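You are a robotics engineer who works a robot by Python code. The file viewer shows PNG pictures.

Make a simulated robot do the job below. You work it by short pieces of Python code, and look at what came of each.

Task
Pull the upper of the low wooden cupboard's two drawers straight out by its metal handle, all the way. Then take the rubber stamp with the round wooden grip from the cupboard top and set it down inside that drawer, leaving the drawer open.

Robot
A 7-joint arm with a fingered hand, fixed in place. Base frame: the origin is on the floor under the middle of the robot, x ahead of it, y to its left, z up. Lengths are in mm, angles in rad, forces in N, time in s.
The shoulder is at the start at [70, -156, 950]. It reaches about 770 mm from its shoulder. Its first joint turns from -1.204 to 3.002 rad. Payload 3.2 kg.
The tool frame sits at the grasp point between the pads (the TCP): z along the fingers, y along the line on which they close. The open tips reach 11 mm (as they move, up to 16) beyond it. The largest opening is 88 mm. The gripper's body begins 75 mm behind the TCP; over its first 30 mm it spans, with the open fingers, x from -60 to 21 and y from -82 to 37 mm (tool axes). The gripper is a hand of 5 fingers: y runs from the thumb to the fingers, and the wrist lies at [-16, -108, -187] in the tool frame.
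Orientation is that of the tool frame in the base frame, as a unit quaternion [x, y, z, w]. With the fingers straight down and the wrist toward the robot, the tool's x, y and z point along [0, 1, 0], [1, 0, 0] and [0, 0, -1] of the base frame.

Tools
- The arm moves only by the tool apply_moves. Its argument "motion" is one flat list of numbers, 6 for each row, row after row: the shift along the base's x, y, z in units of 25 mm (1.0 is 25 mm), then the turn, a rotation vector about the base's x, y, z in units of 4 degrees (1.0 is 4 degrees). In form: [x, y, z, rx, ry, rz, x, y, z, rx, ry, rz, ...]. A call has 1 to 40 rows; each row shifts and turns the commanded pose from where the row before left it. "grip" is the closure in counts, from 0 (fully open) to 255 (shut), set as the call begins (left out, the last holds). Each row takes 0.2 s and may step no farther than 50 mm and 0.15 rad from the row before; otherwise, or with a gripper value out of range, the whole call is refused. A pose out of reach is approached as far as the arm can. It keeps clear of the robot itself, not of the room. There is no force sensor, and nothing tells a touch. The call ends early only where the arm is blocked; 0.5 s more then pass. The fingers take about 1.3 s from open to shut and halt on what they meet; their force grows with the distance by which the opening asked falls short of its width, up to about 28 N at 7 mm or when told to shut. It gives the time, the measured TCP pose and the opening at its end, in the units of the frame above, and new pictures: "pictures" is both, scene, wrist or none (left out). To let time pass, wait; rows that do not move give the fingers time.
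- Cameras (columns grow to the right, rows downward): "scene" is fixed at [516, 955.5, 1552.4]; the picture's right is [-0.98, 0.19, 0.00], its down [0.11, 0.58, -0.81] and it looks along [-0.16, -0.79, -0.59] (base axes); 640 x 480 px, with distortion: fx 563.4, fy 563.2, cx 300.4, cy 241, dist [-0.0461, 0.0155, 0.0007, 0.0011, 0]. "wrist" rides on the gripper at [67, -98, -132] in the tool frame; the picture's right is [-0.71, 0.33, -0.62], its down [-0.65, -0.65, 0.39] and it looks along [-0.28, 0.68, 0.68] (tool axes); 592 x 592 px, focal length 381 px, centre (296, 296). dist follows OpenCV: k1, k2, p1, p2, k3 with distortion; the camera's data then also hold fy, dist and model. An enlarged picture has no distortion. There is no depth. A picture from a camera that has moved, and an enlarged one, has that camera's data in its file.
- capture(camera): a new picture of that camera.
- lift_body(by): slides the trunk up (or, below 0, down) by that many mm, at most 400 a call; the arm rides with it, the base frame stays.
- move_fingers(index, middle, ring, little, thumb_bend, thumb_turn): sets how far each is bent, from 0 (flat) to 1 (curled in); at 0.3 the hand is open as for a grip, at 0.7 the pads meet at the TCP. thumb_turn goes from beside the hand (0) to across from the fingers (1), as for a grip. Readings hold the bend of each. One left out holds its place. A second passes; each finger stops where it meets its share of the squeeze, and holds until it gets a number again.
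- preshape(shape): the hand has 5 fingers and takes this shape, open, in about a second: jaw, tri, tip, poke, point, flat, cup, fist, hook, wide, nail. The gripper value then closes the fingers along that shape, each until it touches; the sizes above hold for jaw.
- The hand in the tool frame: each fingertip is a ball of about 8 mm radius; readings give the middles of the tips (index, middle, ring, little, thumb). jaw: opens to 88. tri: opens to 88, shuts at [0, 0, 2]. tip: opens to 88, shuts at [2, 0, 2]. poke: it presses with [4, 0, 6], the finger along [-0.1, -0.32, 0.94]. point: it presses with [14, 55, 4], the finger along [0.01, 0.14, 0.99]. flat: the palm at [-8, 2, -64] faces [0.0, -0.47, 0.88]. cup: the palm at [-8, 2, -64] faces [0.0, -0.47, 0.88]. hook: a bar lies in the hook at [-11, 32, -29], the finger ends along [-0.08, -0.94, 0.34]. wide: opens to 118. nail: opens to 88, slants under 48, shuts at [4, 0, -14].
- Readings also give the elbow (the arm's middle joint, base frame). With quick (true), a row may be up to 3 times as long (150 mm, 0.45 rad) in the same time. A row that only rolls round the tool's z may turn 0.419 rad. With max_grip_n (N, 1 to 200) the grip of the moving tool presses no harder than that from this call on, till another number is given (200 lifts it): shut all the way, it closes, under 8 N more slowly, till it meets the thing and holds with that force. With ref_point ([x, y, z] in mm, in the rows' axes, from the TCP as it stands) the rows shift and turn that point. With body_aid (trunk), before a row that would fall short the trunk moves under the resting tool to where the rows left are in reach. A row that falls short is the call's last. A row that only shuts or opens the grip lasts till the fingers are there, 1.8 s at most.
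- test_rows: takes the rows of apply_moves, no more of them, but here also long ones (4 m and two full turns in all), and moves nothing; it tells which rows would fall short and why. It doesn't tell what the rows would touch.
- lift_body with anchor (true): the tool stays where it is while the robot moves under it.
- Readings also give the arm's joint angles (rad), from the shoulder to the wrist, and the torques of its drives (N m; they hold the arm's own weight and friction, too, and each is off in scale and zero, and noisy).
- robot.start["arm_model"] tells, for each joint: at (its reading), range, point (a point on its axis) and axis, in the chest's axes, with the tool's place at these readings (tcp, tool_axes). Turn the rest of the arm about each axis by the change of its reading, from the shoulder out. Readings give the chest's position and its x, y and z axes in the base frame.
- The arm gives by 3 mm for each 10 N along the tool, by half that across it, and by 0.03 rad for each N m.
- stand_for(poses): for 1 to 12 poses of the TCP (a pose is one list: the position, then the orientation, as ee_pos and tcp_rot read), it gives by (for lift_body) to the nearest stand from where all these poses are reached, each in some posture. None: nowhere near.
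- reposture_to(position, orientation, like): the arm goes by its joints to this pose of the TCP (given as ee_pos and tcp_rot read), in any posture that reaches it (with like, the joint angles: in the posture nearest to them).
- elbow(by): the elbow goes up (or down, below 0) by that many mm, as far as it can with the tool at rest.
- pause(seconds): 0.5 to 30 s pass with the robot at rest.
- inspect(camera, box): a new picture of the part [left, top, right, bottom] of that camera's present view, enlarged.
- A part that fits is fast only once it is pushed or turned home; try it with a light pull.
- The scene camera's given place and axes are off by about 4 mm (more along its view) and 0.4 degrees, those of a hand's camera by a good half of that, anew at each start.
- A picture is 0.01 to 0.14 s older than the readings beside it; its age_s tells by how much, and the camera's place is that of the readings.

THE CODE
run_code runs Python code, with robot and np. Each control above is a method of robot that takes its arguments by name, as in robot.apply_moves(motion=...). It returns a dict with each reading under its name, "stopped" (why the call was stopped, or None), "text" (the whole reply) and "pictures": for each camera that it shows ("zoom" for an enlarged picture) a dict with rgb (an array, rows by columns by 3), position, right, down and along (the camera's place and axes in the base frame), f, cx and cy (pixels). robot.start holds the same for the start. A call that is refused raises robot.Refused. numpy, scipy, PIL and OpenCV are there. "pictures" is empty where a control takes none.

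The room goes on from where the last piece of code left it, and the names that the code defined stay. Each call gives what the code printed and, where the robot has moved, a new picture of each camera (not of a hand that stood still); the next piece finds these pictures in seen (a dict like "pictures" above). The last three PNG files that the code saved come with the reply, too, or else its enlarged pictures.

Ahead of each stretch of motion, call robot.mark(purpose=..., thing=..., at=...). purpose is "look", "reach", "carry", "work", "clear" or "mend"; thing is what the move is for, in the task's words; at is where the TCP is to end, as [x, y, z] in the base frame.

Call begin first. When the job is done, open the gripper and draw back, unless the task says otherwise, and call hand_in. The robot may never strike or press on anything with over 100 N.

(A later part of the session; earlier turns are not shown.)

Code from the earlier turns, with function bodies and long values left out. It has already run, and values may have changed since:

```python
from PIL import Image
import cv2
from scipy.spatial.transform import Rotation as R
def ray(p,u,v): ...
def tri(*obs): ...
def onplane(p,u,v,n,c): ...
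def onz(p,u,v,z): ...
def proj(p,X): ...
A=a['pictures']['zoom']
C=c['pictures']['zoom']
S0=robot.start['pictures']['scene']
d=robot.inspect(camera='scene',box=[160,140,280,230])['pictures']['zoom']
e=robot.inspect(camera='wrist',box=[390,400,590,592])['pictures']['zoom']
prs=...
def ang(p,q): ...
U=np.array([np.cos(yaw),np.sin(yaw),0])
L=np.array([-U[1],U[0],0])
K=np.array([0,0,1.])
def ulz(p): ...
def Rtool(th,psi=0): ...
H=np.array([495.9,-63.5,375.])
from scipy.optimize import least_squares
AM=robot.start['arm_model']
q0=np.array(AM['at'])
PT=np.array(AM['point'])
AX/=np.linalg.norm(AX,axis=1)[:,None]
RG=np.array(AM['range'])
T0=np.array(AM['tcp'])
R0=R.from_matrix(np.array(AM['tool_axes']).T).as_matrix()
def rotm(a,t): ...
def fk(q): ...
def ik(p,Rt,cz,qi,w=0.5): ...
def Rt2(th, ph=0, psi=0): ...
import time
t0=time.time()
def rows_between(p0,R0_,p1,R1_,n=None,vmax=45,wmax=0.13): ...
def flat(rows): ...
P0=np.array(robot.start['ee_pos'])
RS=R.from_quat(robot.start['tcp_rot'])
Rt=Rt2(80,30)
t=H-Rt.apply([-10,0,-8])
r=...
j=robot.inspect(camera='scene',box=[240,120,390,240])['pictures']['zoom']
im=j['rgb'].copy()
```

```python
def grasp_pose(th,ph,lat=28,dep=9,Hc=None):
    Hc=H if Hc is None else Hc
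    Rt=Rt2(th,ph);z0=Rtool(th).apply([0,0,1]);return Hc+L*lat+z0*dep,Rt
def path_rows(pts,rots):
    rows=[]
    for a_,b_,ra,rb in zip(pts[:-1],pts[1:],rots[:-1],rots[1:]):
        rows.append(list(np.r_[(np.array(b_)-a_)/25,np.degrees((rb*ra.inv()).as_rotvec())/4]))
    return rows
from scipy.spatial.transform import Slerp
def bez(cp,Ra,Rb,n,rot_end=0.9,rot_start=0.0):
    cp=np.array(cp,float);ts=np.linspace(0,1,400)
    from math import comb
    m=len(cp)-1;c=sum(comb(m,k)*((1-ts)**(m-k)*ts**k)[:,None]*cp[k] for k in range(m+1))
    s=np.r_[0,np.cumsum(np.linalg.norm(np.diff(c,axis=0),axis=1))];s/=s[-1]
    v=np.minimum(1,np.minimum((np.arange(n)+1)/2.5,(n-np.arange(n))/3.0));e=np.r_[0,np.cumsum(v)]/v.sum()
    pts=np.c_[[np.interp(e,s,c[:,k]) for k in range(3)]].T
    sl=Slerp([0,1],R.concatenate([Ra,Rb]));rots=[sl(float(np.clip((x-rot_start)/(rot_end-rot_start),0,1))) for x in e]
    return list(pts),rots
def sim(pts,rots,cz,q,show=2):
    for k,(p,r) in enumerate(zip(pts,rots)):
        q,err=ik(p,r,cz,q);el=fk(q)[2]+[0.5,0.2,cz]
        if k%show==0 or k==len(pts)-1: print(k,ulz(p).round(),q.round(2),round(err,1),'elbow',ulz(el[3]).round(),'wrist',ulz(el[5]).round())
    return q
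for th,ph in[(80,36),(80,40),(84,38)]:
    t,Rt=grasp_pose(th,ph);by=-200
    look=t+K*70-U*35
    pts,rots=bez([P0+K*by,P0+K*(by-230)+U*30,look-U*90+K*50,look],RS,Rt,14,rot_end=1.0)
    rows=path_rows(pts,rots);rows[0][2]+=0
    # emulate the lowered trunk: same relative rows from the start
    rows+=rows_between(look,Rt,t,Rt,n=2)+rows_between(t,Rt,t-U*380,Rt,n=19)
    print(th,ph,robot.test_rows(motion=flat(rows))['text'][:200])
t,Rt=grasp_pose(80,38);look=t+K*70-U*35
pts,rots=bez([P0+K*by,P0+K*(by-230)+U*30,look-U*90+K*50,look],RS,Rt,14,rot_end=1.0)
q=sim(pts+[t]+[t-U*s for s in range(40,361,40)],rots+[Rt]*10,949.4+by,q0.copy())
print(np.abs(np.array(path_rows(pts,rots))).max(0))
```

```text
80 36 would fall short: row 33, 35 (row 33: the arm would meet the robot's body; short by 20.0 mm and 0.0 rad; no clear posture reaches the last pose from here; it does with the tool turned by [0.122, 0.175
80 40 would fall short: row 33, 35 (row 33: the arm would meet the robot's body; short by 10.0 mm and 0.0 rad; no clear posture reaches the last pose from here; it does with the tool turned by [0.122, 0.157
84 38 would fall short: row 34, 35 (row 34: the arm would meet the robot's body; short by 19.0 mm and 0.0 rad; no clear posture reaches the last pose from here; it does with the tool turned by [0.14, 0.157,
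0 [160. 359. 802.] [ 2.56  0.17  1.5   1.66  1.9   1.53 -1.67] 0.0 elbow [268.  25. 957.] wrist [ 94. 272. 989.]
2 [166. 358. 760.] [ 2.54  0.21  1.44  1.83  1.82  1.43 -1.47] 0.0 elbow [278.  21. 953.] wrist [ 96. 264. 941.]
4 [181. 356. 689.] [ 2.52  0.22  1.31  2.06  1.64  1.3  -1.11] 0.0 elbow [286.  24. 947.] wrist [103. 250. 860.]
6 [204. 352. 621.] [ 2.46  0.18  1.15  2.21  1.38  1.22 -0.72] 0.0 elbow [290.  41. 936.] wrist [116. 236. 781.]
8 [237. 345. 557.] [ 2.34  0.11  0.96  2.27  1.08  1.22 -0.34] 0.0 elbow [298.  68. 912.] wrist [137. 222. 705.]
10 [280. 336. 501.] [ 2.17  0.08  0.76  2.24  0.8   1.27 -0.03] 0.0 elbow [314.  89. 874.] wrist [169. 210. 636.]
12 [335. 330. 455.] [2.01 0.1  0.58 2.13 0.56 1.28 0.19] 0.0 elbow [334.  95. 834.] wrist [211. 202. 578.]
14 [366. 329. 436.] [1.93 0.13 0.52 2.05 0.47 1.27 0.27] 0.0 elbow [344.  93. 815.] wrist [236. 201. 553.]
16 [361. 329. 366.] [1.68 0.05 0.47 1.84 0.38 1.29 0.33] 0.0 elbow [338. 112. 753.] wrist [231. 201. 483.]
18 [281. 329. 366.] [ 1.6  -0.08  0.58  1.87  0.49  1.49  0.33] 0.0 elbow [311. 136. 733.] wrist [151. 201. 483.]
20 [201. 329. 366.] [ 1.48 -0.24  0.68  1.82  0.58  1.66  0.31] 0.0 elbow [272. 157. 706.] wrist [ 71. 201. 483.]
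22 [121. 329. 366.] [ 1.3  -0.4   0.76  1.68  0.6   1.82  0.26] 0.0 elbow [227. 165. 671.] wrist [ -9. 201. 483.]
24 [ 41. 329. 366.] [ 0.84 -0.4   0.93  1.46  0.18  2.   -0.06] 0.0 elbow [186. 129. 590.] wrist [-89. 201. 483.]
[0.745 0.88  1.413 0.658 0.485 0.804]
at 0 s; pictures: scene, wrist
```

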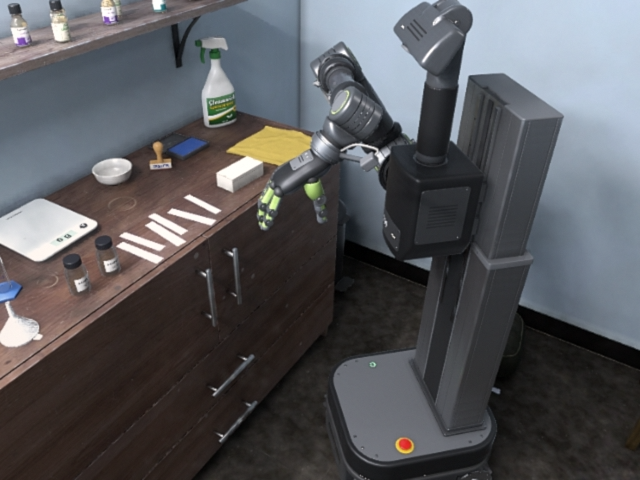

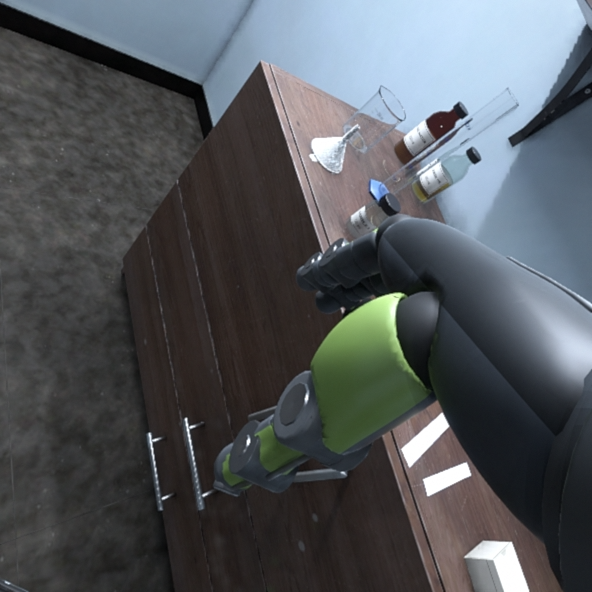

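```python
t,Rt=grasp_pose(80,39);look=t+K*70-U*35
robot.mark(purpose='reach',thing="upper drawer's metal handle",at=[float(x) for x in t])
r=robot.lift_body(by=-200);print(r['text'])
Pc=np.array(r['ee_pos'])
Pc=P0-K*200 if np.linalg.norm(Pc-(P0-K*200))<3 else Pc
pts,rots=bez([Pc,Pc-K*230+U*30,look-U*90+K*50,look],RS,Rt,14,rot_end=1.0)
rows=path_rows(pts,rots)
tr=robot.test_rows(motion=flat(rows));print(tr['text'])
if not tr['would fall short'] or str(tr['would fall short']).startswith('no'):
    r=robot.apply_moves(motion=flat(rows),grip=160);print(r['text'])
    CP,CR=look.copy(),Rt
    print(look,Rt.as_quat(),ulz(r['elbow']))
```

```text
time: 2.9
ee_pos: [364.8, 147.0, 801.9]
tcp_rot: [0.706, 0.708, 0.001, -0.001]
gripper_width: 87.8
shape: jaw
bend: [0.3, 0.3, 0.3, 0.3, 0.3, 0.98]
fingertips: [[8.7, 49.5, -0.8], [-9.5, 51.9, 3.0], [-28.7, 50.7, -1.0], [-46.2, 47.0, -19.9], [0.4, -52.2, 1.0]]
joint angles: [2.553, 0.166, 1.503, 1.658, 1.901, 1.531, -1.667]
joint torques: [6.88, 3.66, 4.18, -3.94, -0.89, -0.17, 0.11]
elbow: [211.9, -170.2, 959.5]
trunk travel left (down, up): [-375.0, 465.0]
chest position: [-0.6, -1.4, 751.6]
chest axes: [[1.0, 0.0, -0.0002], [0.0, 1.0, 0.0003], [0.0002, -0.0003, 1.0]]
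every row is in reach
fingertips at the last pose, as now bent (base frame): [[530.0, -48.0, 451.0], [524.0, -60.0, 436.0], [513.0, -73.0, 428.0], [492.0, -88.0, 431.0], [455.0, 17.0, 425.0]]
Traceback (most recent call last):
  File "code13", line 9, in <module>
    if not tr['would fall short'] or str(tr['would fall short']).startswith('no'):
           ~~^^^^^^^^^^^^^^^^^^^^
KeyError: 'would fall short'
at 3 s; pictures: scene, wrist
```

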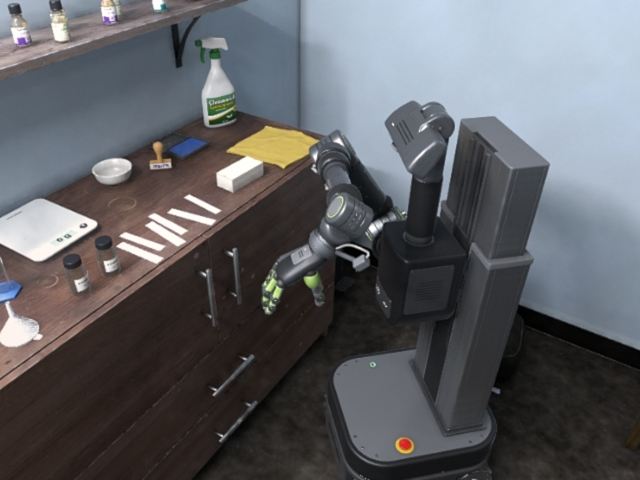

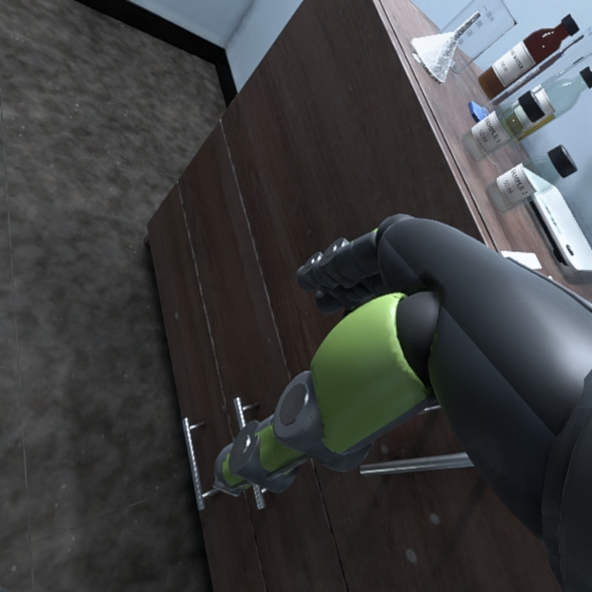

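```python
W1=seen['wrist']
C1=robot.inspect(camera='wrist',box=[160,385,295,520])['pictures']['zoom']
r=robot.apply_moves(motion=flat(rows),grip=160);print(r['text'])
CP,CR=look.copy(),Rt
print(look,Rt.as_quat(),ulz(r['elbow']))
```

```text
time: 6.9
ee_pos: [490.2, -17.6, 435.9]
tcp_rot: [0.853, 0.394, 0.338, -0.054]
gripper_width: 34.0
shape: jaw
bend: [0.56, 0.55, 0.55, 0.55, 0.55, 1.0]
fingertips: [[9.3, 23.8, 3.7], [-10.4, 24.3, 3.6], [-27.4, 24.1, -0.2], [-44.4, 25.7, -11.6], [0.4, -25.0, 1.5]]
joint angles: [1.957, 0.054, 0.475, 2.044, 0.487, 1.253, 0.353]
joint torques: [10.93, -0.65, 3.49, -0.4, -0.35, 0.94, 0.01]
elbow: [310.7, -157.7, 821.0]
joints allow a turn about the tool's z of: [6.283, -1.571]
trunk travel left (down, up): [-375.0, 465.0]
chest position: [-0.3, -1.7, 751.7]
chest axes: [[1.0, 0.0, -0.0007], [0.0, 1.0, 0.0007], [0.0007, -0.0007, 1.0]]
[491.525 -20.108 436.137] [ 0.854  0.391  0.338 -0.053] [332.506 104.133 821.   ]
at 7 s; pictures: scene, wrist, 153_zoom.png
```

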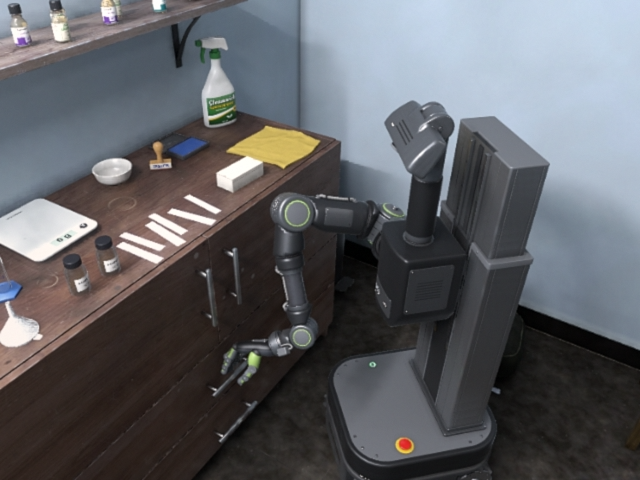

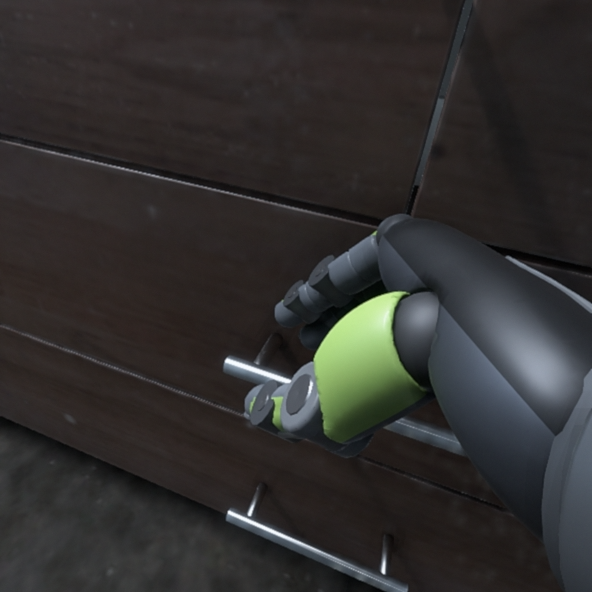

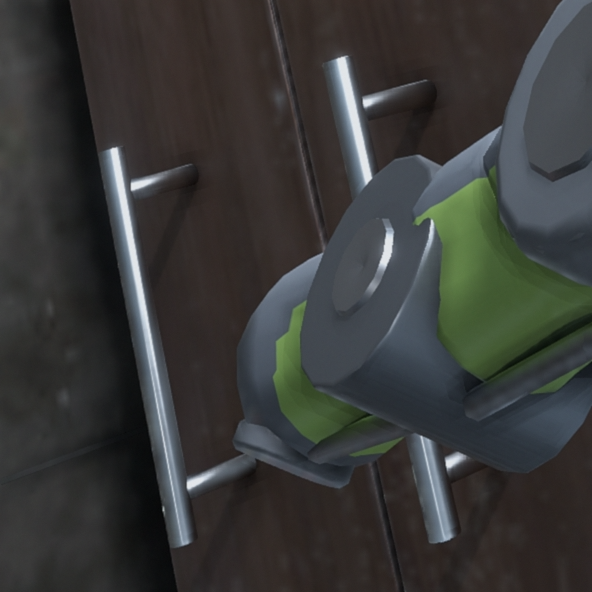

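```python
W2=seen['wrist'];S2=seen['scene'];r2=r
C2=robot.inspect(camera='wrist',box=[205,280,335,410])['pictures']['zoom']
C3=robot.inspect(camera='wrist',box=[210,380,480,592])['pictures']['zoom']
A2=robot.inspect(camera='scene',box=[195,325,305,410])['pictures']['zoom']
print(ulz(W2['position']))
```

```text
[242.313 298.502 559.9  ]
at 7 s; pictures: 156_zoom.png, 157_zoom.png, 158_zoom.png
```

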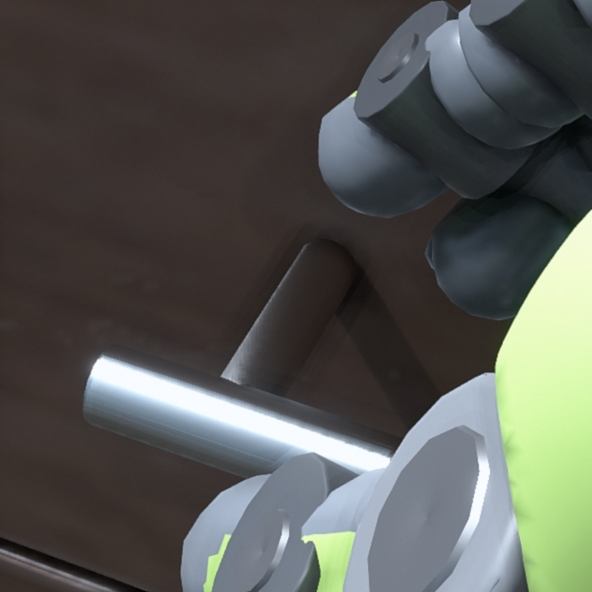

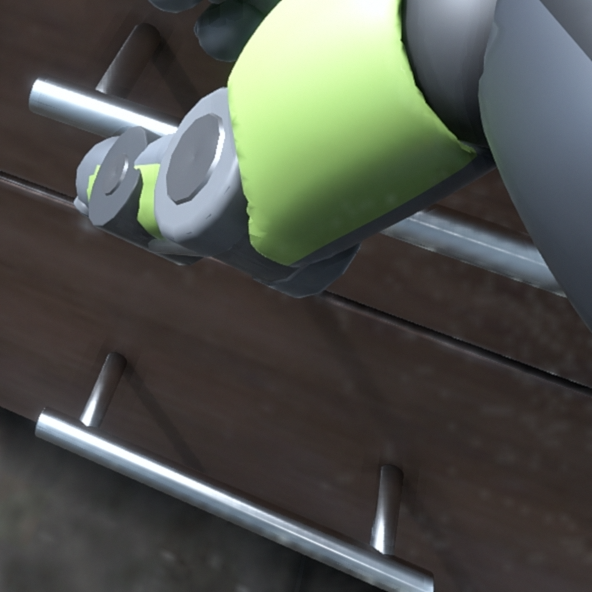

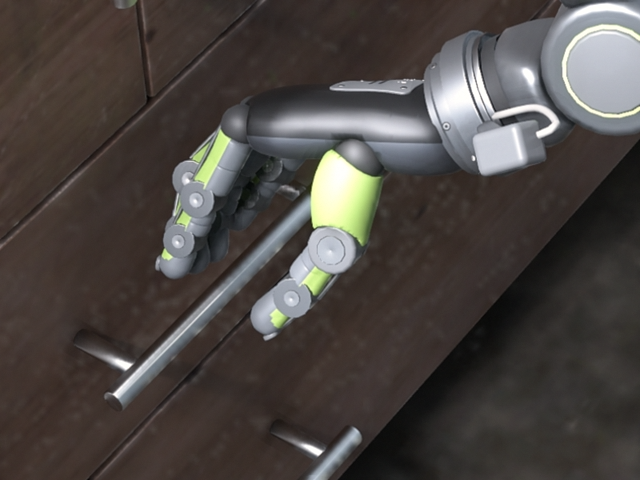

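```python
def tips(r): return np.array(r['ee_pos'])+R.from_quat(r['tcp_rot']).apply(np.array(r['fingertips']))
tp=tips(r2);print(ulz(tp[0]),ulz(tp[4]))
print('scene idx',proj(A2,tp[0]),(174,265),'thumb',proj(A2,tp[4]),(266,318),A2['f'])
print('wrist idx',proj(C2,tp[0]),(385,152),'mid',proj(C2,tp[1]),(490,255))
def shifted(p,du,dv):
    q=dict(p);q['cx']=p['cx']+du;q['cy']=p['cy']+dv;return q
off=((np.array([174,265])-proj(A2,tp[0]))+(np.array([266,318])-proj(A2,tp[4])))/2;print(off,off/A2['f']*57.3)
A2c=shifted(A2,*off)
for nm,obs in dict(end_raw=[(A2,114,401),(C2,96,388)],end=[(A2c,114,401),(C2,96,388)],end_w=[(C,318,88),(C1,337,61),(C2,96,388)],post=[(A2c,80,339),(C2,331,262)],post_w=[(C,407,111),(C1,429,93),(C2,331,262)],lo_end=[(C1,110,151),(C3,42,422),(C,154,152)],lo_post=[(C1,191,175),(C3,116,360)],lo_post2=[(C,277,429),(C3,391,471)]).items():
    x,er=tri(*obs);print(nm,ulz(x),er)
for z in(370,375,380):
    a1=ulz(onz(C2,96,388,z));a2=ulz(onz(C3,480,249,z));print(z,a1,a2)
```

```text
[385.988 339.456 442.972] [338.66  330.881 430.644]
scene idx [190.634 253.685] (174, 265) thumb [286.331 303.997] (266, 318) 3148.7
wrist idx [385.668 166.21 ] (385, 152) mid [512.734 273.98 ] (490, 255)
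[-18.482  12.659] [-0.336  0.23 ]
end_raw [402.007 383.62  375.116] [0.184 0.184]
end [393.596 379.083 384.976] [0.088 0.088]
end_w [398.198 383.585 376.986] [0.889 1.385 2.245]
post [430.92  359.53  384.694] [0.675 0.675]
post_w [436.261 363.482 377.791] [1.331 2.43  2.956]
lo_end [406.04  385.52  158.632] [1.33  2.689 1.382]
lo_post [443.362 365.091 162.012] [2.486 2.486]
lo_post2 [426.007 238.682 201.157] [0.455 0.455]
370 [406.672 385.988 370.   ] [404.735 251.064 370.   ]
375 [402.345 383.685 375.   ] [400.458 252.313 375.   ]
380 [398.017 381.381 380.   ] [396.182 253.562 380.   ]
at 7 s; pictures: none, as the robot has not moved
```

```python
def camfix(p,kind,x):
    dx=x[0:6] if kind=='s' else x[6:12]
    M=np.c_[p['right'],p['down'],p['along']]
    q=dict(p);q['position']=np.array(p['position'])+M@dx[:3]
    M2=M@R.from_rotvec(np.radians(dx[3:6])).as_matrix();q['right'],q['down'],q['along']=M2.T;return q
def kind(p): return 's' if np.linalg.norm(np.array(p['position'])-[516,955.5,1552.4])<1 else 'w'
def resid(p,uv,X,x):
    o,dv=ray(camfix(p,kind(p),x),*uv);v=X-o;e=v-(v@dv)*dv;return e
# parameters: cams(12), yaw, ubar, ufront, lc, halflen, halfpost, zup, zlo, ztop
def model(x):
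    yw=np.radians(x[12]-90);u=np.array([np.cos(yw),np.sin(yw),0]);l=np.array([-u[1],u[0],0])
    ub,uf,lc,hl,hp,zu,zl=x[13:20];c=np.array([495.9,-63.5,0])
    P=lambda a,b,z:c+u*a+l*b+K*z
    return dict(ue1=P(ub,lc+hl,zu),ue2=P(ub,lc-hl,zu),up1=P(uf,lc+hp,zu),up2=P(uf,lc-hp,zu),le1=P(ub,lc+hl,zl),le2=P(ub,lc-hl,zl),lp1=P(uf,lc+hp,zl),lp2=P(uf,lc-hp,zl))
OBS=[('ue1',A,(223,243)),('ue2',A,(367,96)),('up1',A,(201,203)),('up2',A,(313,92)),('le1',A,(249,412)),('le2',A,(378,266)),('lp1',A,(226,373)),('lp2',A,(328,261)),
('ue1',C,(318,89)),('ue2',C,(396,494)),('up1',C,(406,111)),('le1',C,(154,153)),('le2',C,(208,499)),('lp1',C,(231,172)),('lp2',C,(275,429)),
('ue1',C1,(337,62)),('ue2',C1,(444,538)),('up1',C1,(428,93)),('le1',C1,(110,152)),('le2',C1,(183,542)),('lp1',C1,(191,175)),
('ue1',C2,(97,388)),('up1',C2,(331,262)),('le1',C3,(42,422)),('lp1',C3,(116,361)),('lp2',C3,(391,472)),('ue1',A2,(114,401)),('up1',A2,(81,339))]
tp0=tips(robot.start)
FIX=[(tp[0],A2,(174,265)),(tp[4],A2,(266,318)),(tp0[0],j,(245/2,855/2)),(tp0[4],j,(690/2,795/2)),(tp[0],C2,(385,152))]
def F(x):
    m=model(x);out=[x[0:3]/[4,4,6],x[3:6]/0.35,x[6:9]/2.5,x[9:12]/0.25]
    for n,p,uv in OBS:
        dist=np.linalg.norm(m[n]-p['position']);out.append(resid(p,uv,m[n],x)/(0.7+dist*(0.002 if kind(p)=='w' else 0.0005)))
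    for X,p,uv in FIX: out.append(resid(p,uv,X,x)/2.5)
    for s,w in prs[:8]:
        o,dv=ray(camfix(d,'s',x),*s);X=o+dv*(x[20]-o[2])/dv[2];out.append(resid(e,w,X,x)/1.5)
    return np.concatenate(out)
x0=np.r_[np.zeros(12),45.7,0,40,0,84,64,376,175,817.5]
sol=least_squares(F,x0);X=sol.x;sd=np.sqrt(np.diag(np.linalg.inv(sol.jac.T@sol.jac)))
print(X.round(2),sd.round(2),sol.cost*2,len(sol.fun))
m=model(X)
for k,v in m.items(): print(k,ulz(v))
for n,p,uv in OBS: print(n,kind(p),np.linalg.norm(resid(p,uv,m[n],X)).round(1),end='; ')
for Xp,p,uv in FIX: print(resid(p,uv,Xp,X).round(1))
```

```text
[  2.38  -2.82  -1.26   0.11   0.16  -0.11   1.44   1.07  -2.14  -0.26
   0.07   0.02  45.29  -3.94  33.46  -5.75  82.79  63.75 380.48 180.1
 823.01] [3.03 2.88 3.83 0.13 0.15 0.19 1.4  1.42 1.92 0.13 0.13 0.18 0.36 2.
 2.09 1.18 0.65 0.62 2.34 3.31 2.46] 13.818465284266788 135
ue1 [395.879 377.965 380.481]
ue2 [394.688 212.396 380.481]
up1 [433.139 358.656 380.481]
up2 [432.222 231.167 380.481]
le1 [395.879 377.965 180.099]
le2 [394.688 212.396 180.099]
lp1 [433.139 358.656 180.099]
lp2 [432.222 231.167 180.099]
ue1 s 0.8; ue2 s 0.3; up1 s 0.5; up2 s 0.5; le1 s 1.9; le2 s 0.5; lp1 s 0.6; lp2 s 0.4; ue1 w 0.3; ue2 w 1.5; up1 w 1.8; le1 w 0.8; le2 w 0.9; lp1 w 1.2; lp2 w 1.6; ue1 w 1.0; ue2 w 1.2; up1 w 1.1; le1 w 1.0; le2 w 1.1; lp1 w 1.4; ue1 w 0.8; up1 w 0.7; le1 w 0.8; lp1 w 0.3; lp2 w 0.6; ue1 s 0.8; up1 s 0.1; [-0.4  0.2 -0.2]
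[-2.1 -0.4  0.4]
[ 0.1 -0.7  1. ]
[-0.5 -1.   1.6]
[0.9 1.3 0.3]
at 7 s; pictures: none, as the robot has not moved
```

```python
H=(m['ue1']+m['ue2'])/2
yaw=np.radians(45.3-90);U=np.array([np.cos(yaw),np.sin(yaw),0]);L=np.array([-U[1],U[0],0])
print(H,ulz(H))
t,Rg=grasp_pose(83,39,lat=29,dep=8);t=t-U*5
Pm=np.array(r2['ee_pos']);Rm=R.from_quat(r2['tcp_rot'])
top=t+K*55
pts,rots=bez([Pm,top+K*3,top,t+K*30,t],Rm,Rg,8,rot_end=0.5)
for p,rr in zip(pts,rots):
    tpx=p+rr.apply(np.array(r2['fingertips']));print(ulz(p-H).round(1),[tuple(ulz(x-H)[[0,2]].round()) for x in tpx[[0,2,3,4]]])
rows=path_rows(pts,rots)
print(robot.test_rows(motion=flat(rows+rows_between(t,Rg,t-U*380,Rg,n=19)))['text'])
```

```text
[489.06  -64.813 380.481] [393.213 297.933 380.481]
[-32.4  34.4  55.4] [(np.float64(-10.0), np.float64(62.0)), (np.float64(-5.0), np.float64(43.0)), (np.float64(-3.0), np.float64(41.0)), (np.float64(-57.0), np.float64(50.0))]
[-27.4  33.4  54.4] [(np.float64(-5.0), np.float64(61.0)), (np.float64(-1.0), np.float64(42.0)), (np.float64(2.0), np.float64(40.0)), (np.float64(-52.0), np.float64(49.0))]
[-17.5  31.5  51.7] [(np.float64(6.0), np.float64(58.0)), (np.float64(9.0), np.float64(39.0)), (np.float64(11.0), np.float64(37.0)), (np.float64(-42.0), np.float64(47.0))]
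[-7.6 29.7 43.8] [(np.float64(15.0), np.float64(50.0)), (np.float64(19.0), np.float64(30.0)), (np.float64(21.0), np.float64(29.0)), (np.float64(-32.0), np.float64(39.0))]
[-4.7 29.1 31.2] [(np.float64(19.0), np.float64(37.0)), (np.float64(21.0), np.float64(17.0)), (np.float64(23.0), np.float64(16.0)), (np.float64(-29.0), np.float64(27.0))]
[-4.1 29.  18.2] [(np.float64(19.0), np.float64(24.0)), (np.float64(22.0), np.float64(4.0)), (np.float64(24.0), np.float64(3.0)), (np.float64(-29.0), np.float64(14.0))]
[-4.  29.   5.1] [(np.float64(19.0), np.float64(11.0)), (np.float64(22.0), np.float64(-9.0)), (np.float64(24.0), np.float64(-11.0)), (np.float64(-29.0), np.float64(1.0))]
[-4.  29.  -3.6] [(np.float64(19.0), np.float64(2.0)), (np.float64(22.0), np.float64(-18.0)), (np.float64(24.0), np.float64(-19.0)), (np.float64(-29.0), np.float64(-8.0))]
[-4.  29.  -7.9] [(np.float64(19.0), np.float64(-2.0)), (np.float64(22.0), np.float64(-22.0)), (np.float64(24.0), np.float64(-24.0)), (np.float64(-29.0), np.float64(-12.0))]
would fall short: row 26, 27 (row 26: the arm would meet the robot's body; short by 7.0 mm and 0.0 rad; no clear posture reaches the last pose from here; it does with the tool turned by [0.122, 0.157, 0.157] rad about the base axes; with body_aid the robot looks for a place from which the rows are in reach)
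fingertips at the last pose, as now bent (base frame): [[260.0, 214.0, 379.0], [251.0, 203.0, 367.0], [240.0, 191.0, 358.0], [228.0, 175.0, 357.0], [221.0, 243.0, 368.0]]
at 7 s; pictures: scene, wrist
```

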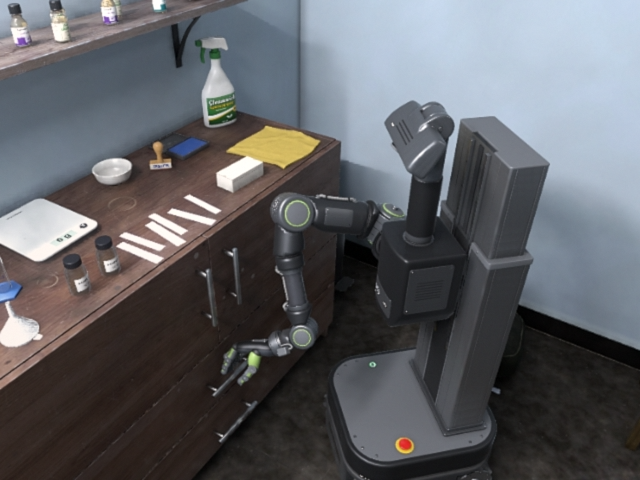

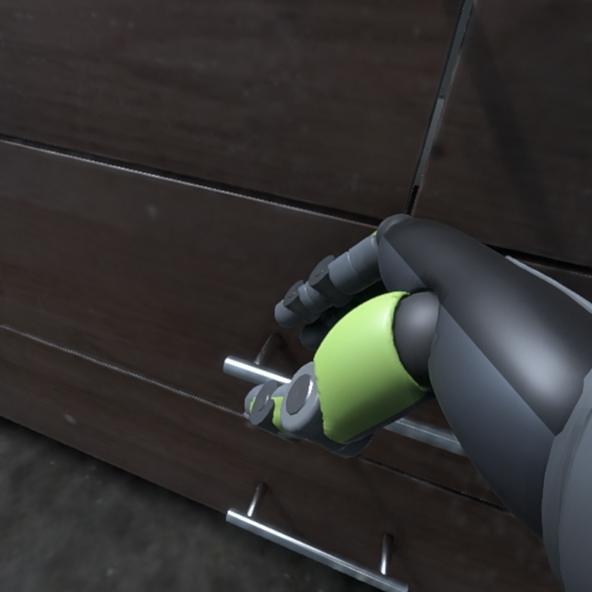

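```python
r=robot.apply_moves(motion=flat(rows));print(r['text'],r['stopped']);print(t,Rg.as_quat())
CP,CR=t.copy(),Rg;r3=r
A3=robot.inspect(camera='scene',box=[195,335,305,420])['pictures']['zoom']
C4=robot.inspect(camera='wrist',box=[180,220,420,460])['pictures']['zoom']
```

```text
time: 9.0
ee_pos: [504.4, -38.7, 375.2]
tcp_rot: [0.862, 0.381, 0.329, -0.068]
gripper_width: 33.3
shape: jaw
bend: [0.56, 0.56, 0.55, 0.56, 0.55, 1.0]
fingertips: [[9.3, 23.8, 3.7], [-10.2, 22.8, 3.2], [-27.4, 24.1, -0.2], [-44.3, 24.5, -11.6], [0.4, -25.0, 1.5]]
joint angles: [1.768, 0.063, 0.394, 1.848, 0.38, 1.173, 0.412]
joint torques: [10.44, 1.52, -0.59, -2.63, 1.05, 1.14, 0.24]
elbow: [320.6, -159.0, 778.3]
joints allow a turn about the tool's z of: [4.887, -3.665]
trunk travel left (down, up): [-375.0, 465.0]
chest position: [-0.6, -0.2, 750.9]
chest axes: [[1.0, 0.0001, 0.0006], [-0.0001, 1.0, -0.0001], [-0.0006, 0.0001, 1.0]] None
[506.597 -41.369 372.541] [ 0.86   0.381  0.33  -0.075]
at 9 s; pictures: scene, wrist, 162_zoom.png, 163_zoom.png
```

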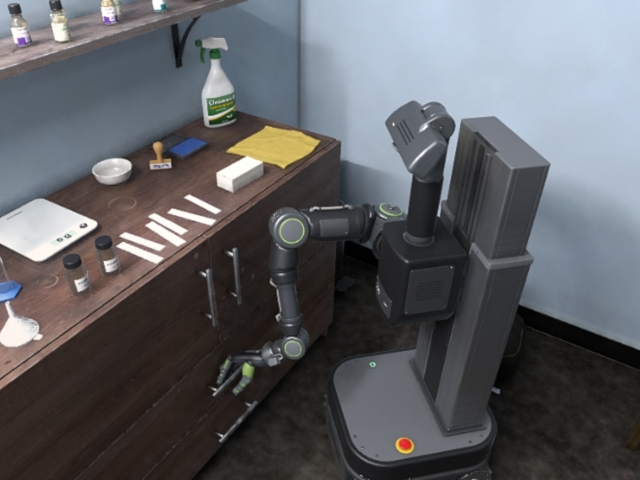

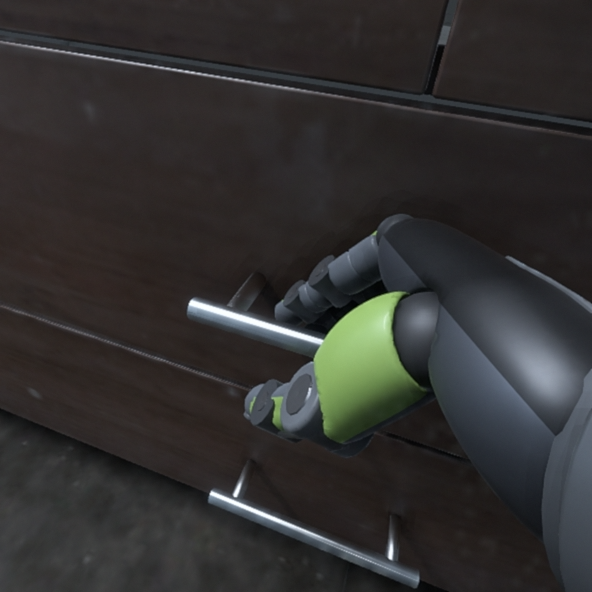

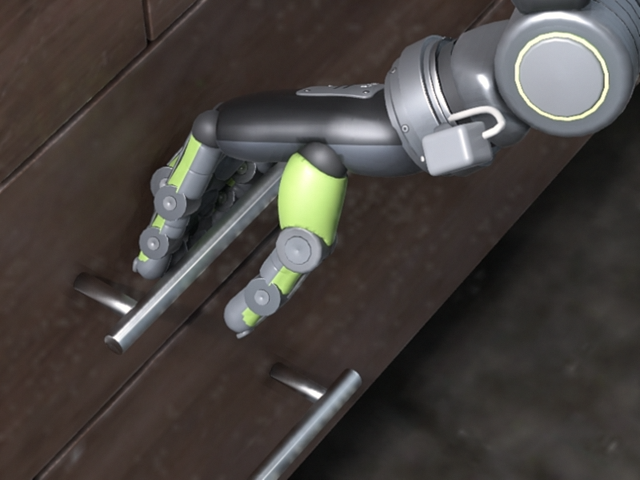

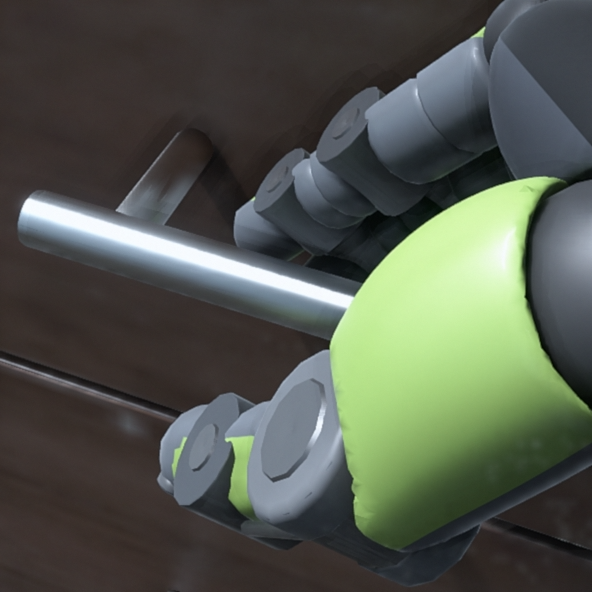

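```python
r=robot.apply_moves(motion=flat([list(np.r_[-U*3/25,0,0,0])]+[[0]*6]*3),grip=255);print(r['text'],r['stopped'])
CP=CP-U*3;r4=r
print(ulz(np.array(r['ee_pos'])-CP))
A4=robot.inspect(camera='scene',box=[195,335,305,420])['pictures']['zoom']
C5=robot.inspect(camera='wrist',box=[180,220,420,460])['pictures']['zoom']
```

```text
time: 10.4
ee_pos: [506.6, -40.8, 372.3]
tcp_rot: [0.862, 0.379, 0.329, -0.074]
gripper_width: 11.2
shape: jaw
bend: [0.58, 0.67, 0.68, 0.46, 0.68, 1.0]
fingertips: [[9.1, 21.9, 2.7], [-8.7, 8.4, 4.2], [-26.0, 7.0, 1.1], [-43.8, 34.3, -14.0], [-0.5, -9.9, 3.1]]
joint angles: [1.766, 0.07, 0.389, 1.847, 0.367, 1.164, 0.422]
joint torques: [10.29, -1.52, 3.88, 0.7, -0.77, 0.31, 0.08]
elbow: [317.4, -161.8, 773.9]
joints allow a turn about the tool's z of: [4.887, -3.665]
trunk travel left (down, up): [-375.0, 465.0]
chest position: [0.7, -0.6, 751.3]
chest axes: [[1.0, -0.0001, -0.0011], [0.0001, 1.0, 0.001], [0.0011, -0.001, 1.0]] None
[ 2.602  0.406 -0.241]
at 10 s; pictures: scene, wrist, 166_zoom.png, 167_zoom.png
```

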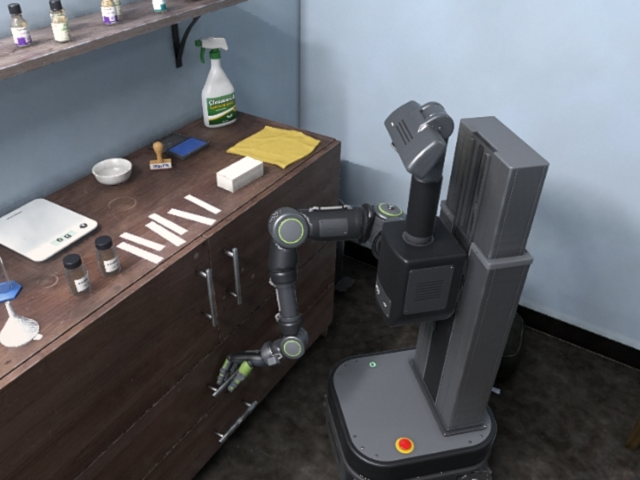

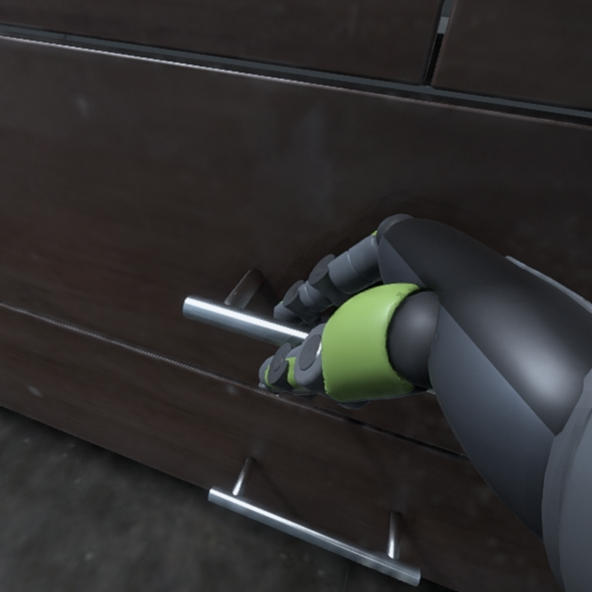

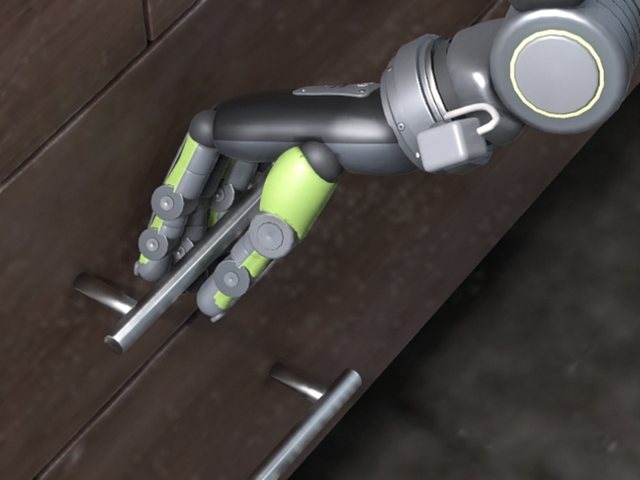

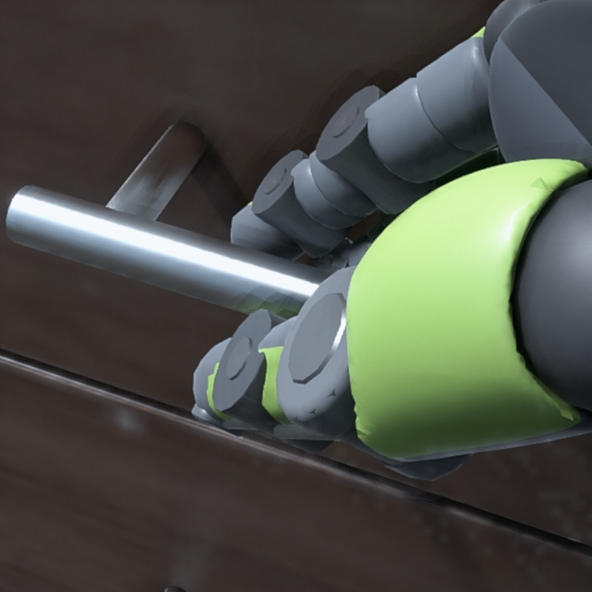

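```python
robot.mark(purpose='work',thing='upper drawer',at=[float(x) for x in CP-U*300])
G0=CP.copy()
def pull(steps):
    global CP
    r=robot.apply_moves(motion=flat([list(np.r_[-U*s/25,0,0,0]) for s in steps]))
    CP=CP-U*sum(steps)
    dr=(R.from_quat(r['tcp_rot'])*CR.inv()).as_rotvec()
    print('cmd',round((G0-CP)@U,1),'lag',ulz(np.array(r['ee_pos'])-CP).round(1),'rot',ulz(dr).round(3),r['stopped'],r['bend'],r['gripper_width'],r['joint torques'],'elbow',ulz(r['elbow']).round())
    return r
r=pull([4,8,12,16,20,20,20,20,20,16,10,4]);print(r['text'])
```

```text
cmd 170.0 lag [ 8.7  0.4 -2.9] rot [-0.013 -0.001  0.008] None [0.59, 0.66, 0.71, 0.51, 0.79, 1.0] 4.6 [7.02, -5.36, 9.38, 4.98, -1.54, 0.19, 0.48] elbow [291. 153. 727.]
time: 13.3
ee_pos: [390.1, 74.5, 369.6]
tcp_rot: [0.861, 0.386, 0.324, -0.074]
gripper_width: 4.6
shape: jaw
bend: [0.59, 0.66, 0.71, 0.51, 0.79, 1.0]
fingertips: [[8.4, 19.4, 2.4], [-8.5, 10.2, 5.0], [-28.1, 6.7, -0.9], [-43.0, 30.7, -13.5], [-0.8, 0.6, -0.2]]
joint angles: [1.553, -0.169, 0.653, 1.892, 0.553, 1.571, 0.358]
joint torques: [7.02, -5.36, 9.38, 4.98, -1.54, 0.19, 0.48]
elbow: [314.0, -95.8, 726.6]
joints allow a turn about the tool's z of: [6.283, -2.094]
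trunk travel left (down, up): [-375.0, 465.0]
chest position: [1.5, 0.5, 753.1]
chest axes: [[1.0, 0.0001, -0.0022], [-0.0001, 1.0, 0.0008], [0.0022, -0.0008, 1.0]]
at 13 s; pictures: scene, wrist
```

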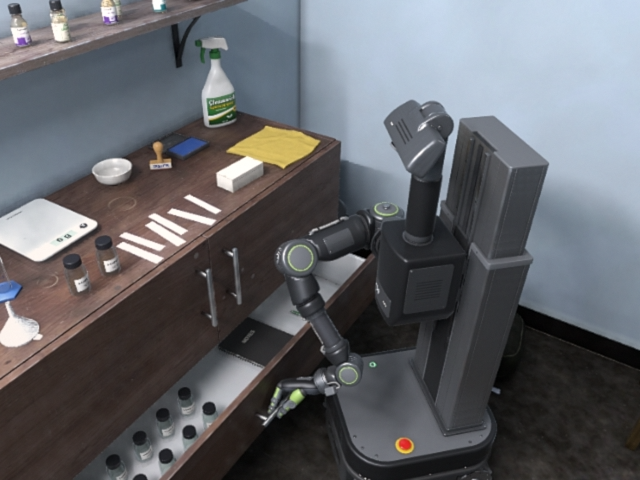

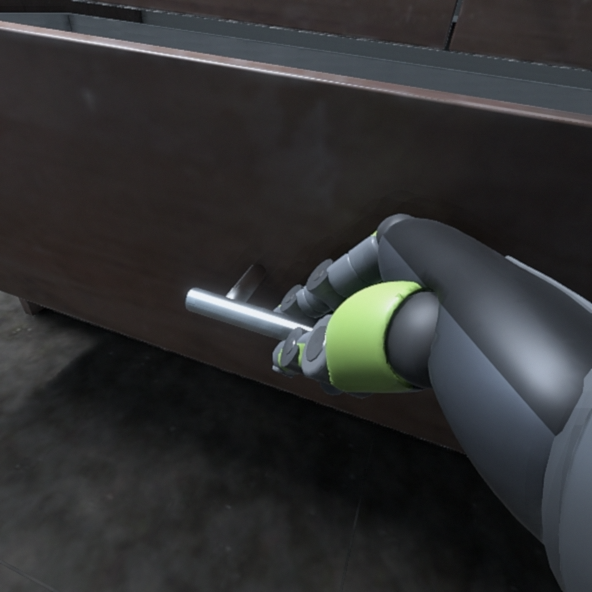

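```python
r5=r;S5=seen['scene']
A5=robot.inspect(camera='scene',box=[235,365,345,450])['pictures']['zoom']
D5=robot.inspect(camera='scene',box=[60,240,400,480])['pictures']['zoom']
def jac(q):
    Rm=np.eye(3);t=np.zeros(3);ps=[];ax=[]
    for i in range(7):
        ps.append(Rm@PT[i]+t);ax.append(Rm@AX[i]);Ri=rotm(AX[i],q[i]-q0[i]);t=t+Rm@(PT[i]-Ri@PT[i]);Rm=Rm@Ri
    return np.array(ps),np.array(ax),Rm@T0+t
def gravcols(q):
    ps,ax,tc=jac(q);cols=[]
    for last,pt in[(2,(ps[1]+ps[3])/2),(3,ps[3]),(4,(ps[3]+ps[5])/2),(5,ps[5]),(6,(ps[5]+tc)/2)]:
        cols.append([ (np.cross(ax[i],pt-ps[i])@K/1000*9.81 if i<=last else 0) for i in range(7)])
    return np.array(cols).T
from scipy.optimize import nnls
free=[robot.start,r2]
Gm=np.vstack([gravcols(np.array(x['joint angles'])) for x in free]);tq=np.concatenate([x['joint torques'] for x in free])
ms,_=nnls(Gm,tq);print(ms,(Gm@ms-tq).round(1))
def force(r):
    q=np.array(r['joint angles']);ps,ax,tc=jac(q);Jv=np.cross(ax,tc-ps)/1000
    res=np.array(r['joint torques'])-gravcols(q)@ms
    Fv=np.linalg.lstsq(Jv,res,rcond=None)[0];return ulz(Fv).round(1),(res-Jv@Fv).round(1)
for x in(r2,r3,r4,r5): print(force(x))
```

```text
[0.    2.672 0.    0.832 0.857] [ 0.1  0.6 -0.9 -0.1  0.4  0.  -0.   0.   1.5 -0.8 -0.5  0.  -0.3  0.1]
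(array([-2.8, -0.3,  1.5]), array([ 0. , -0.8, -0.2, -0.1,  0.3,  0.5, -0.1]))
(array([ 7.3,  1.9, -7.8]), array([-0.1, -0.7, -0.2, -0.2,  0.4,  0.6,  0.2]))
(array([-4.8,  0. ,  0.3]), array([-0.1, -0.3, -0.1, -0.1, -0. ,  0.3,  0. ]))
(array([-15.1,  -5.7,  11.3]), array([-0.3,  0.3,  0.5, -0.2,  0.3,  0.2,  0.3]))
at 13 s; pictures: 171_zoom.png, 172_zoom.png
```

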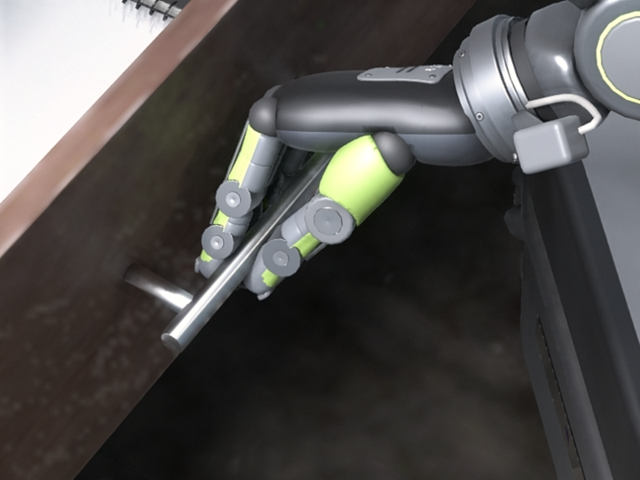

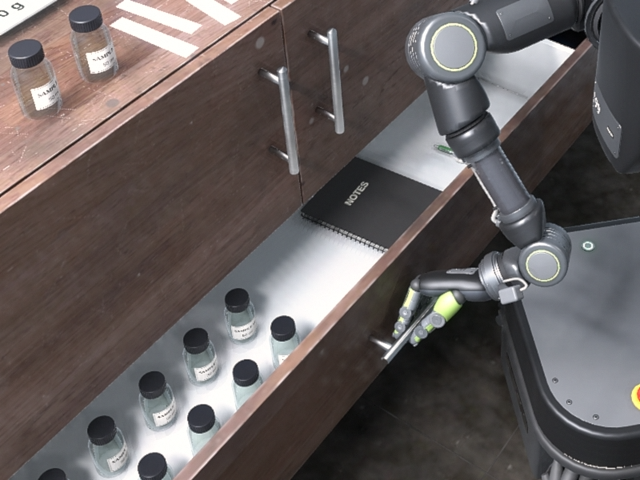

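```python
def sfix(p): return camfix(p,kind(p),X)
print('end now',ulz(onz(sfix(A5),171,343,380.5)),'was',ulz(onz(sfix(A4),114,344,380.5)))
hist=[]
def pull_watch(steps):
    r=pull(steps);f_=force(r)[0];lag=(np.array(r['ee_pos'])-CP)@U;print('   force',f_);hist.append(r);return r,lag,f_
for steps in([5,9,10,8,3],[5,9,10,4],[5,9,10,4],[5,9,8,3]):
    r,lag,f_=pull_watch(steps)
    if lag>13.5 or f_[0]<-26 or r['stopped']: break
```

```text
end now [232.754 381.659 380.5  ] was [394.365 380.432 380.5  ]
cmd 205.0 lag [ 6.8  0.  -0.6] rot [-0.013 -0.001  0.008] None [0.59, 0.65, 0.71, 0.51, 0.79, 1.0] 4.6 [5.49, -7.01, 9.46, 4.48, -1.81, 0.1, 0.46] elbow [277. 155. 706.]
   force [-15.4  -2.8   7.5]
cmd 233.0 lag [ 8.1  0.3 -1.6] rot [-0.015 -0.002  0.008] None [0.59, 0.65, 0.71, 0.51, 0.79, 1.0] 4.6 [5.41, -7.74, 10.3, 3.62, -2.23, 0.0, 0.44] elbow [259. 162. 696.]
   force [-15.4   0.1   7.4]
cmd 261.0 lag [ 7.8 -0.2 -1.9] rot [-0.013 -0.003  0.008] None [0.59, 0.65, 0.71, 0.51, 0.79, 1.0] 4.6 [3.4, -8.19, 8.99, 4.59, -1.36, -0.39, 0.36] elbow [252. 161. 676.]
   force [-14.7  -2.7   4.5]
cmd 286.0 lag [ 9.2  0.7 -2.7] rot [-0.013 -0.003  0.008] None [0.59, 0.65, 0.71, 0.51, 0.79, 1.0] 4.6 [2.88, -9.63, 9.0, 4.81, -1.52, -0.52, 0.4] elbow [239. 157. 653.]
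   force [-14.9  -1.8   4.8]
at 18 s; pictures: scene, wrist
```

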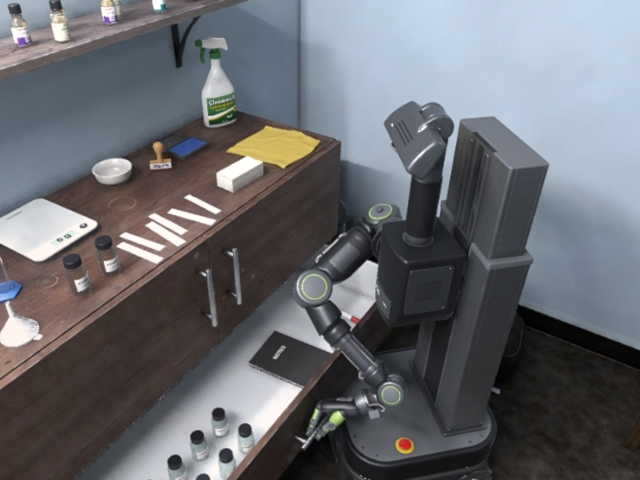

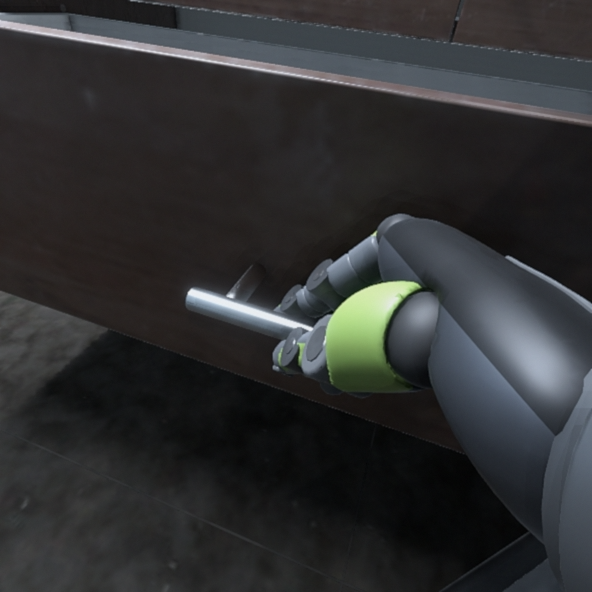

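```python
S6=seen['scene']
s0=sfix(S0);s6=dict(sfix(S6));s6['position']=s6['position']+K*198.5
for a_,b_ in[((401,259),(391,326)),((384,240),(376,309)),((470,247),(454,314))]:
    x,er=tri((s0,*a_),(s6,*b_));print(x-K*198.5,ulz(x-K*198.5),er)
for uv in[(411,361),(445,434),(486,426)]: print('column foot',onz(s0,*uv,247),ulz(onz(s0,*uv,247)))
print(robot.test_rows(motion=flat([list(np.r_[-U*10/25,0,0,0])]*10))['text'])
D6=robot.inspect(camera='scene',box=[200,220,480,480])['pictures']['zoom']
```

```text
[117.228  68.033 623.255] [ 35.471 130.815 623.255] [0.887 0.887]
[148.725  40.389 657.774] [ 77.304 133.321 657.774] [0.317 0.317]
[-37.968  69.705 634.498] [-76.018  22.84  634.498] [1.052 1.052]
column foot [ -53.128 -133.677  247.   ] [  56.264 -132.388  247.   ]
column foot [-52.55  132.328 247.   ] [-130.431   57.096  247.   ]
column foot [-173.245  130.94   247.   ] [-215.245  -28.787  247.   ]
would fall short: row 7, 8, 9, 10 (row 7: the arm would meet the robot's body; short by 7.0 mm and 0.0 rad; no clear posture reaches the last pose from here; it does with the tool turned by [0.122, 0.157, 0.157] rad about the base axes; with body_aid the robot looks for a place from which the rows are in reach)
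fingertips at the last pose, as now bent (base frame): [[251.0, 222.0, 378.0], [236.0, 220.0, 365.0], [221.0, 208.0, 357.0], [224.0, 178.0, 359.0], [231.0, 228.0, 373.0]]
at 18 s; pictures: scene, wrist, 179_zoom.png
```

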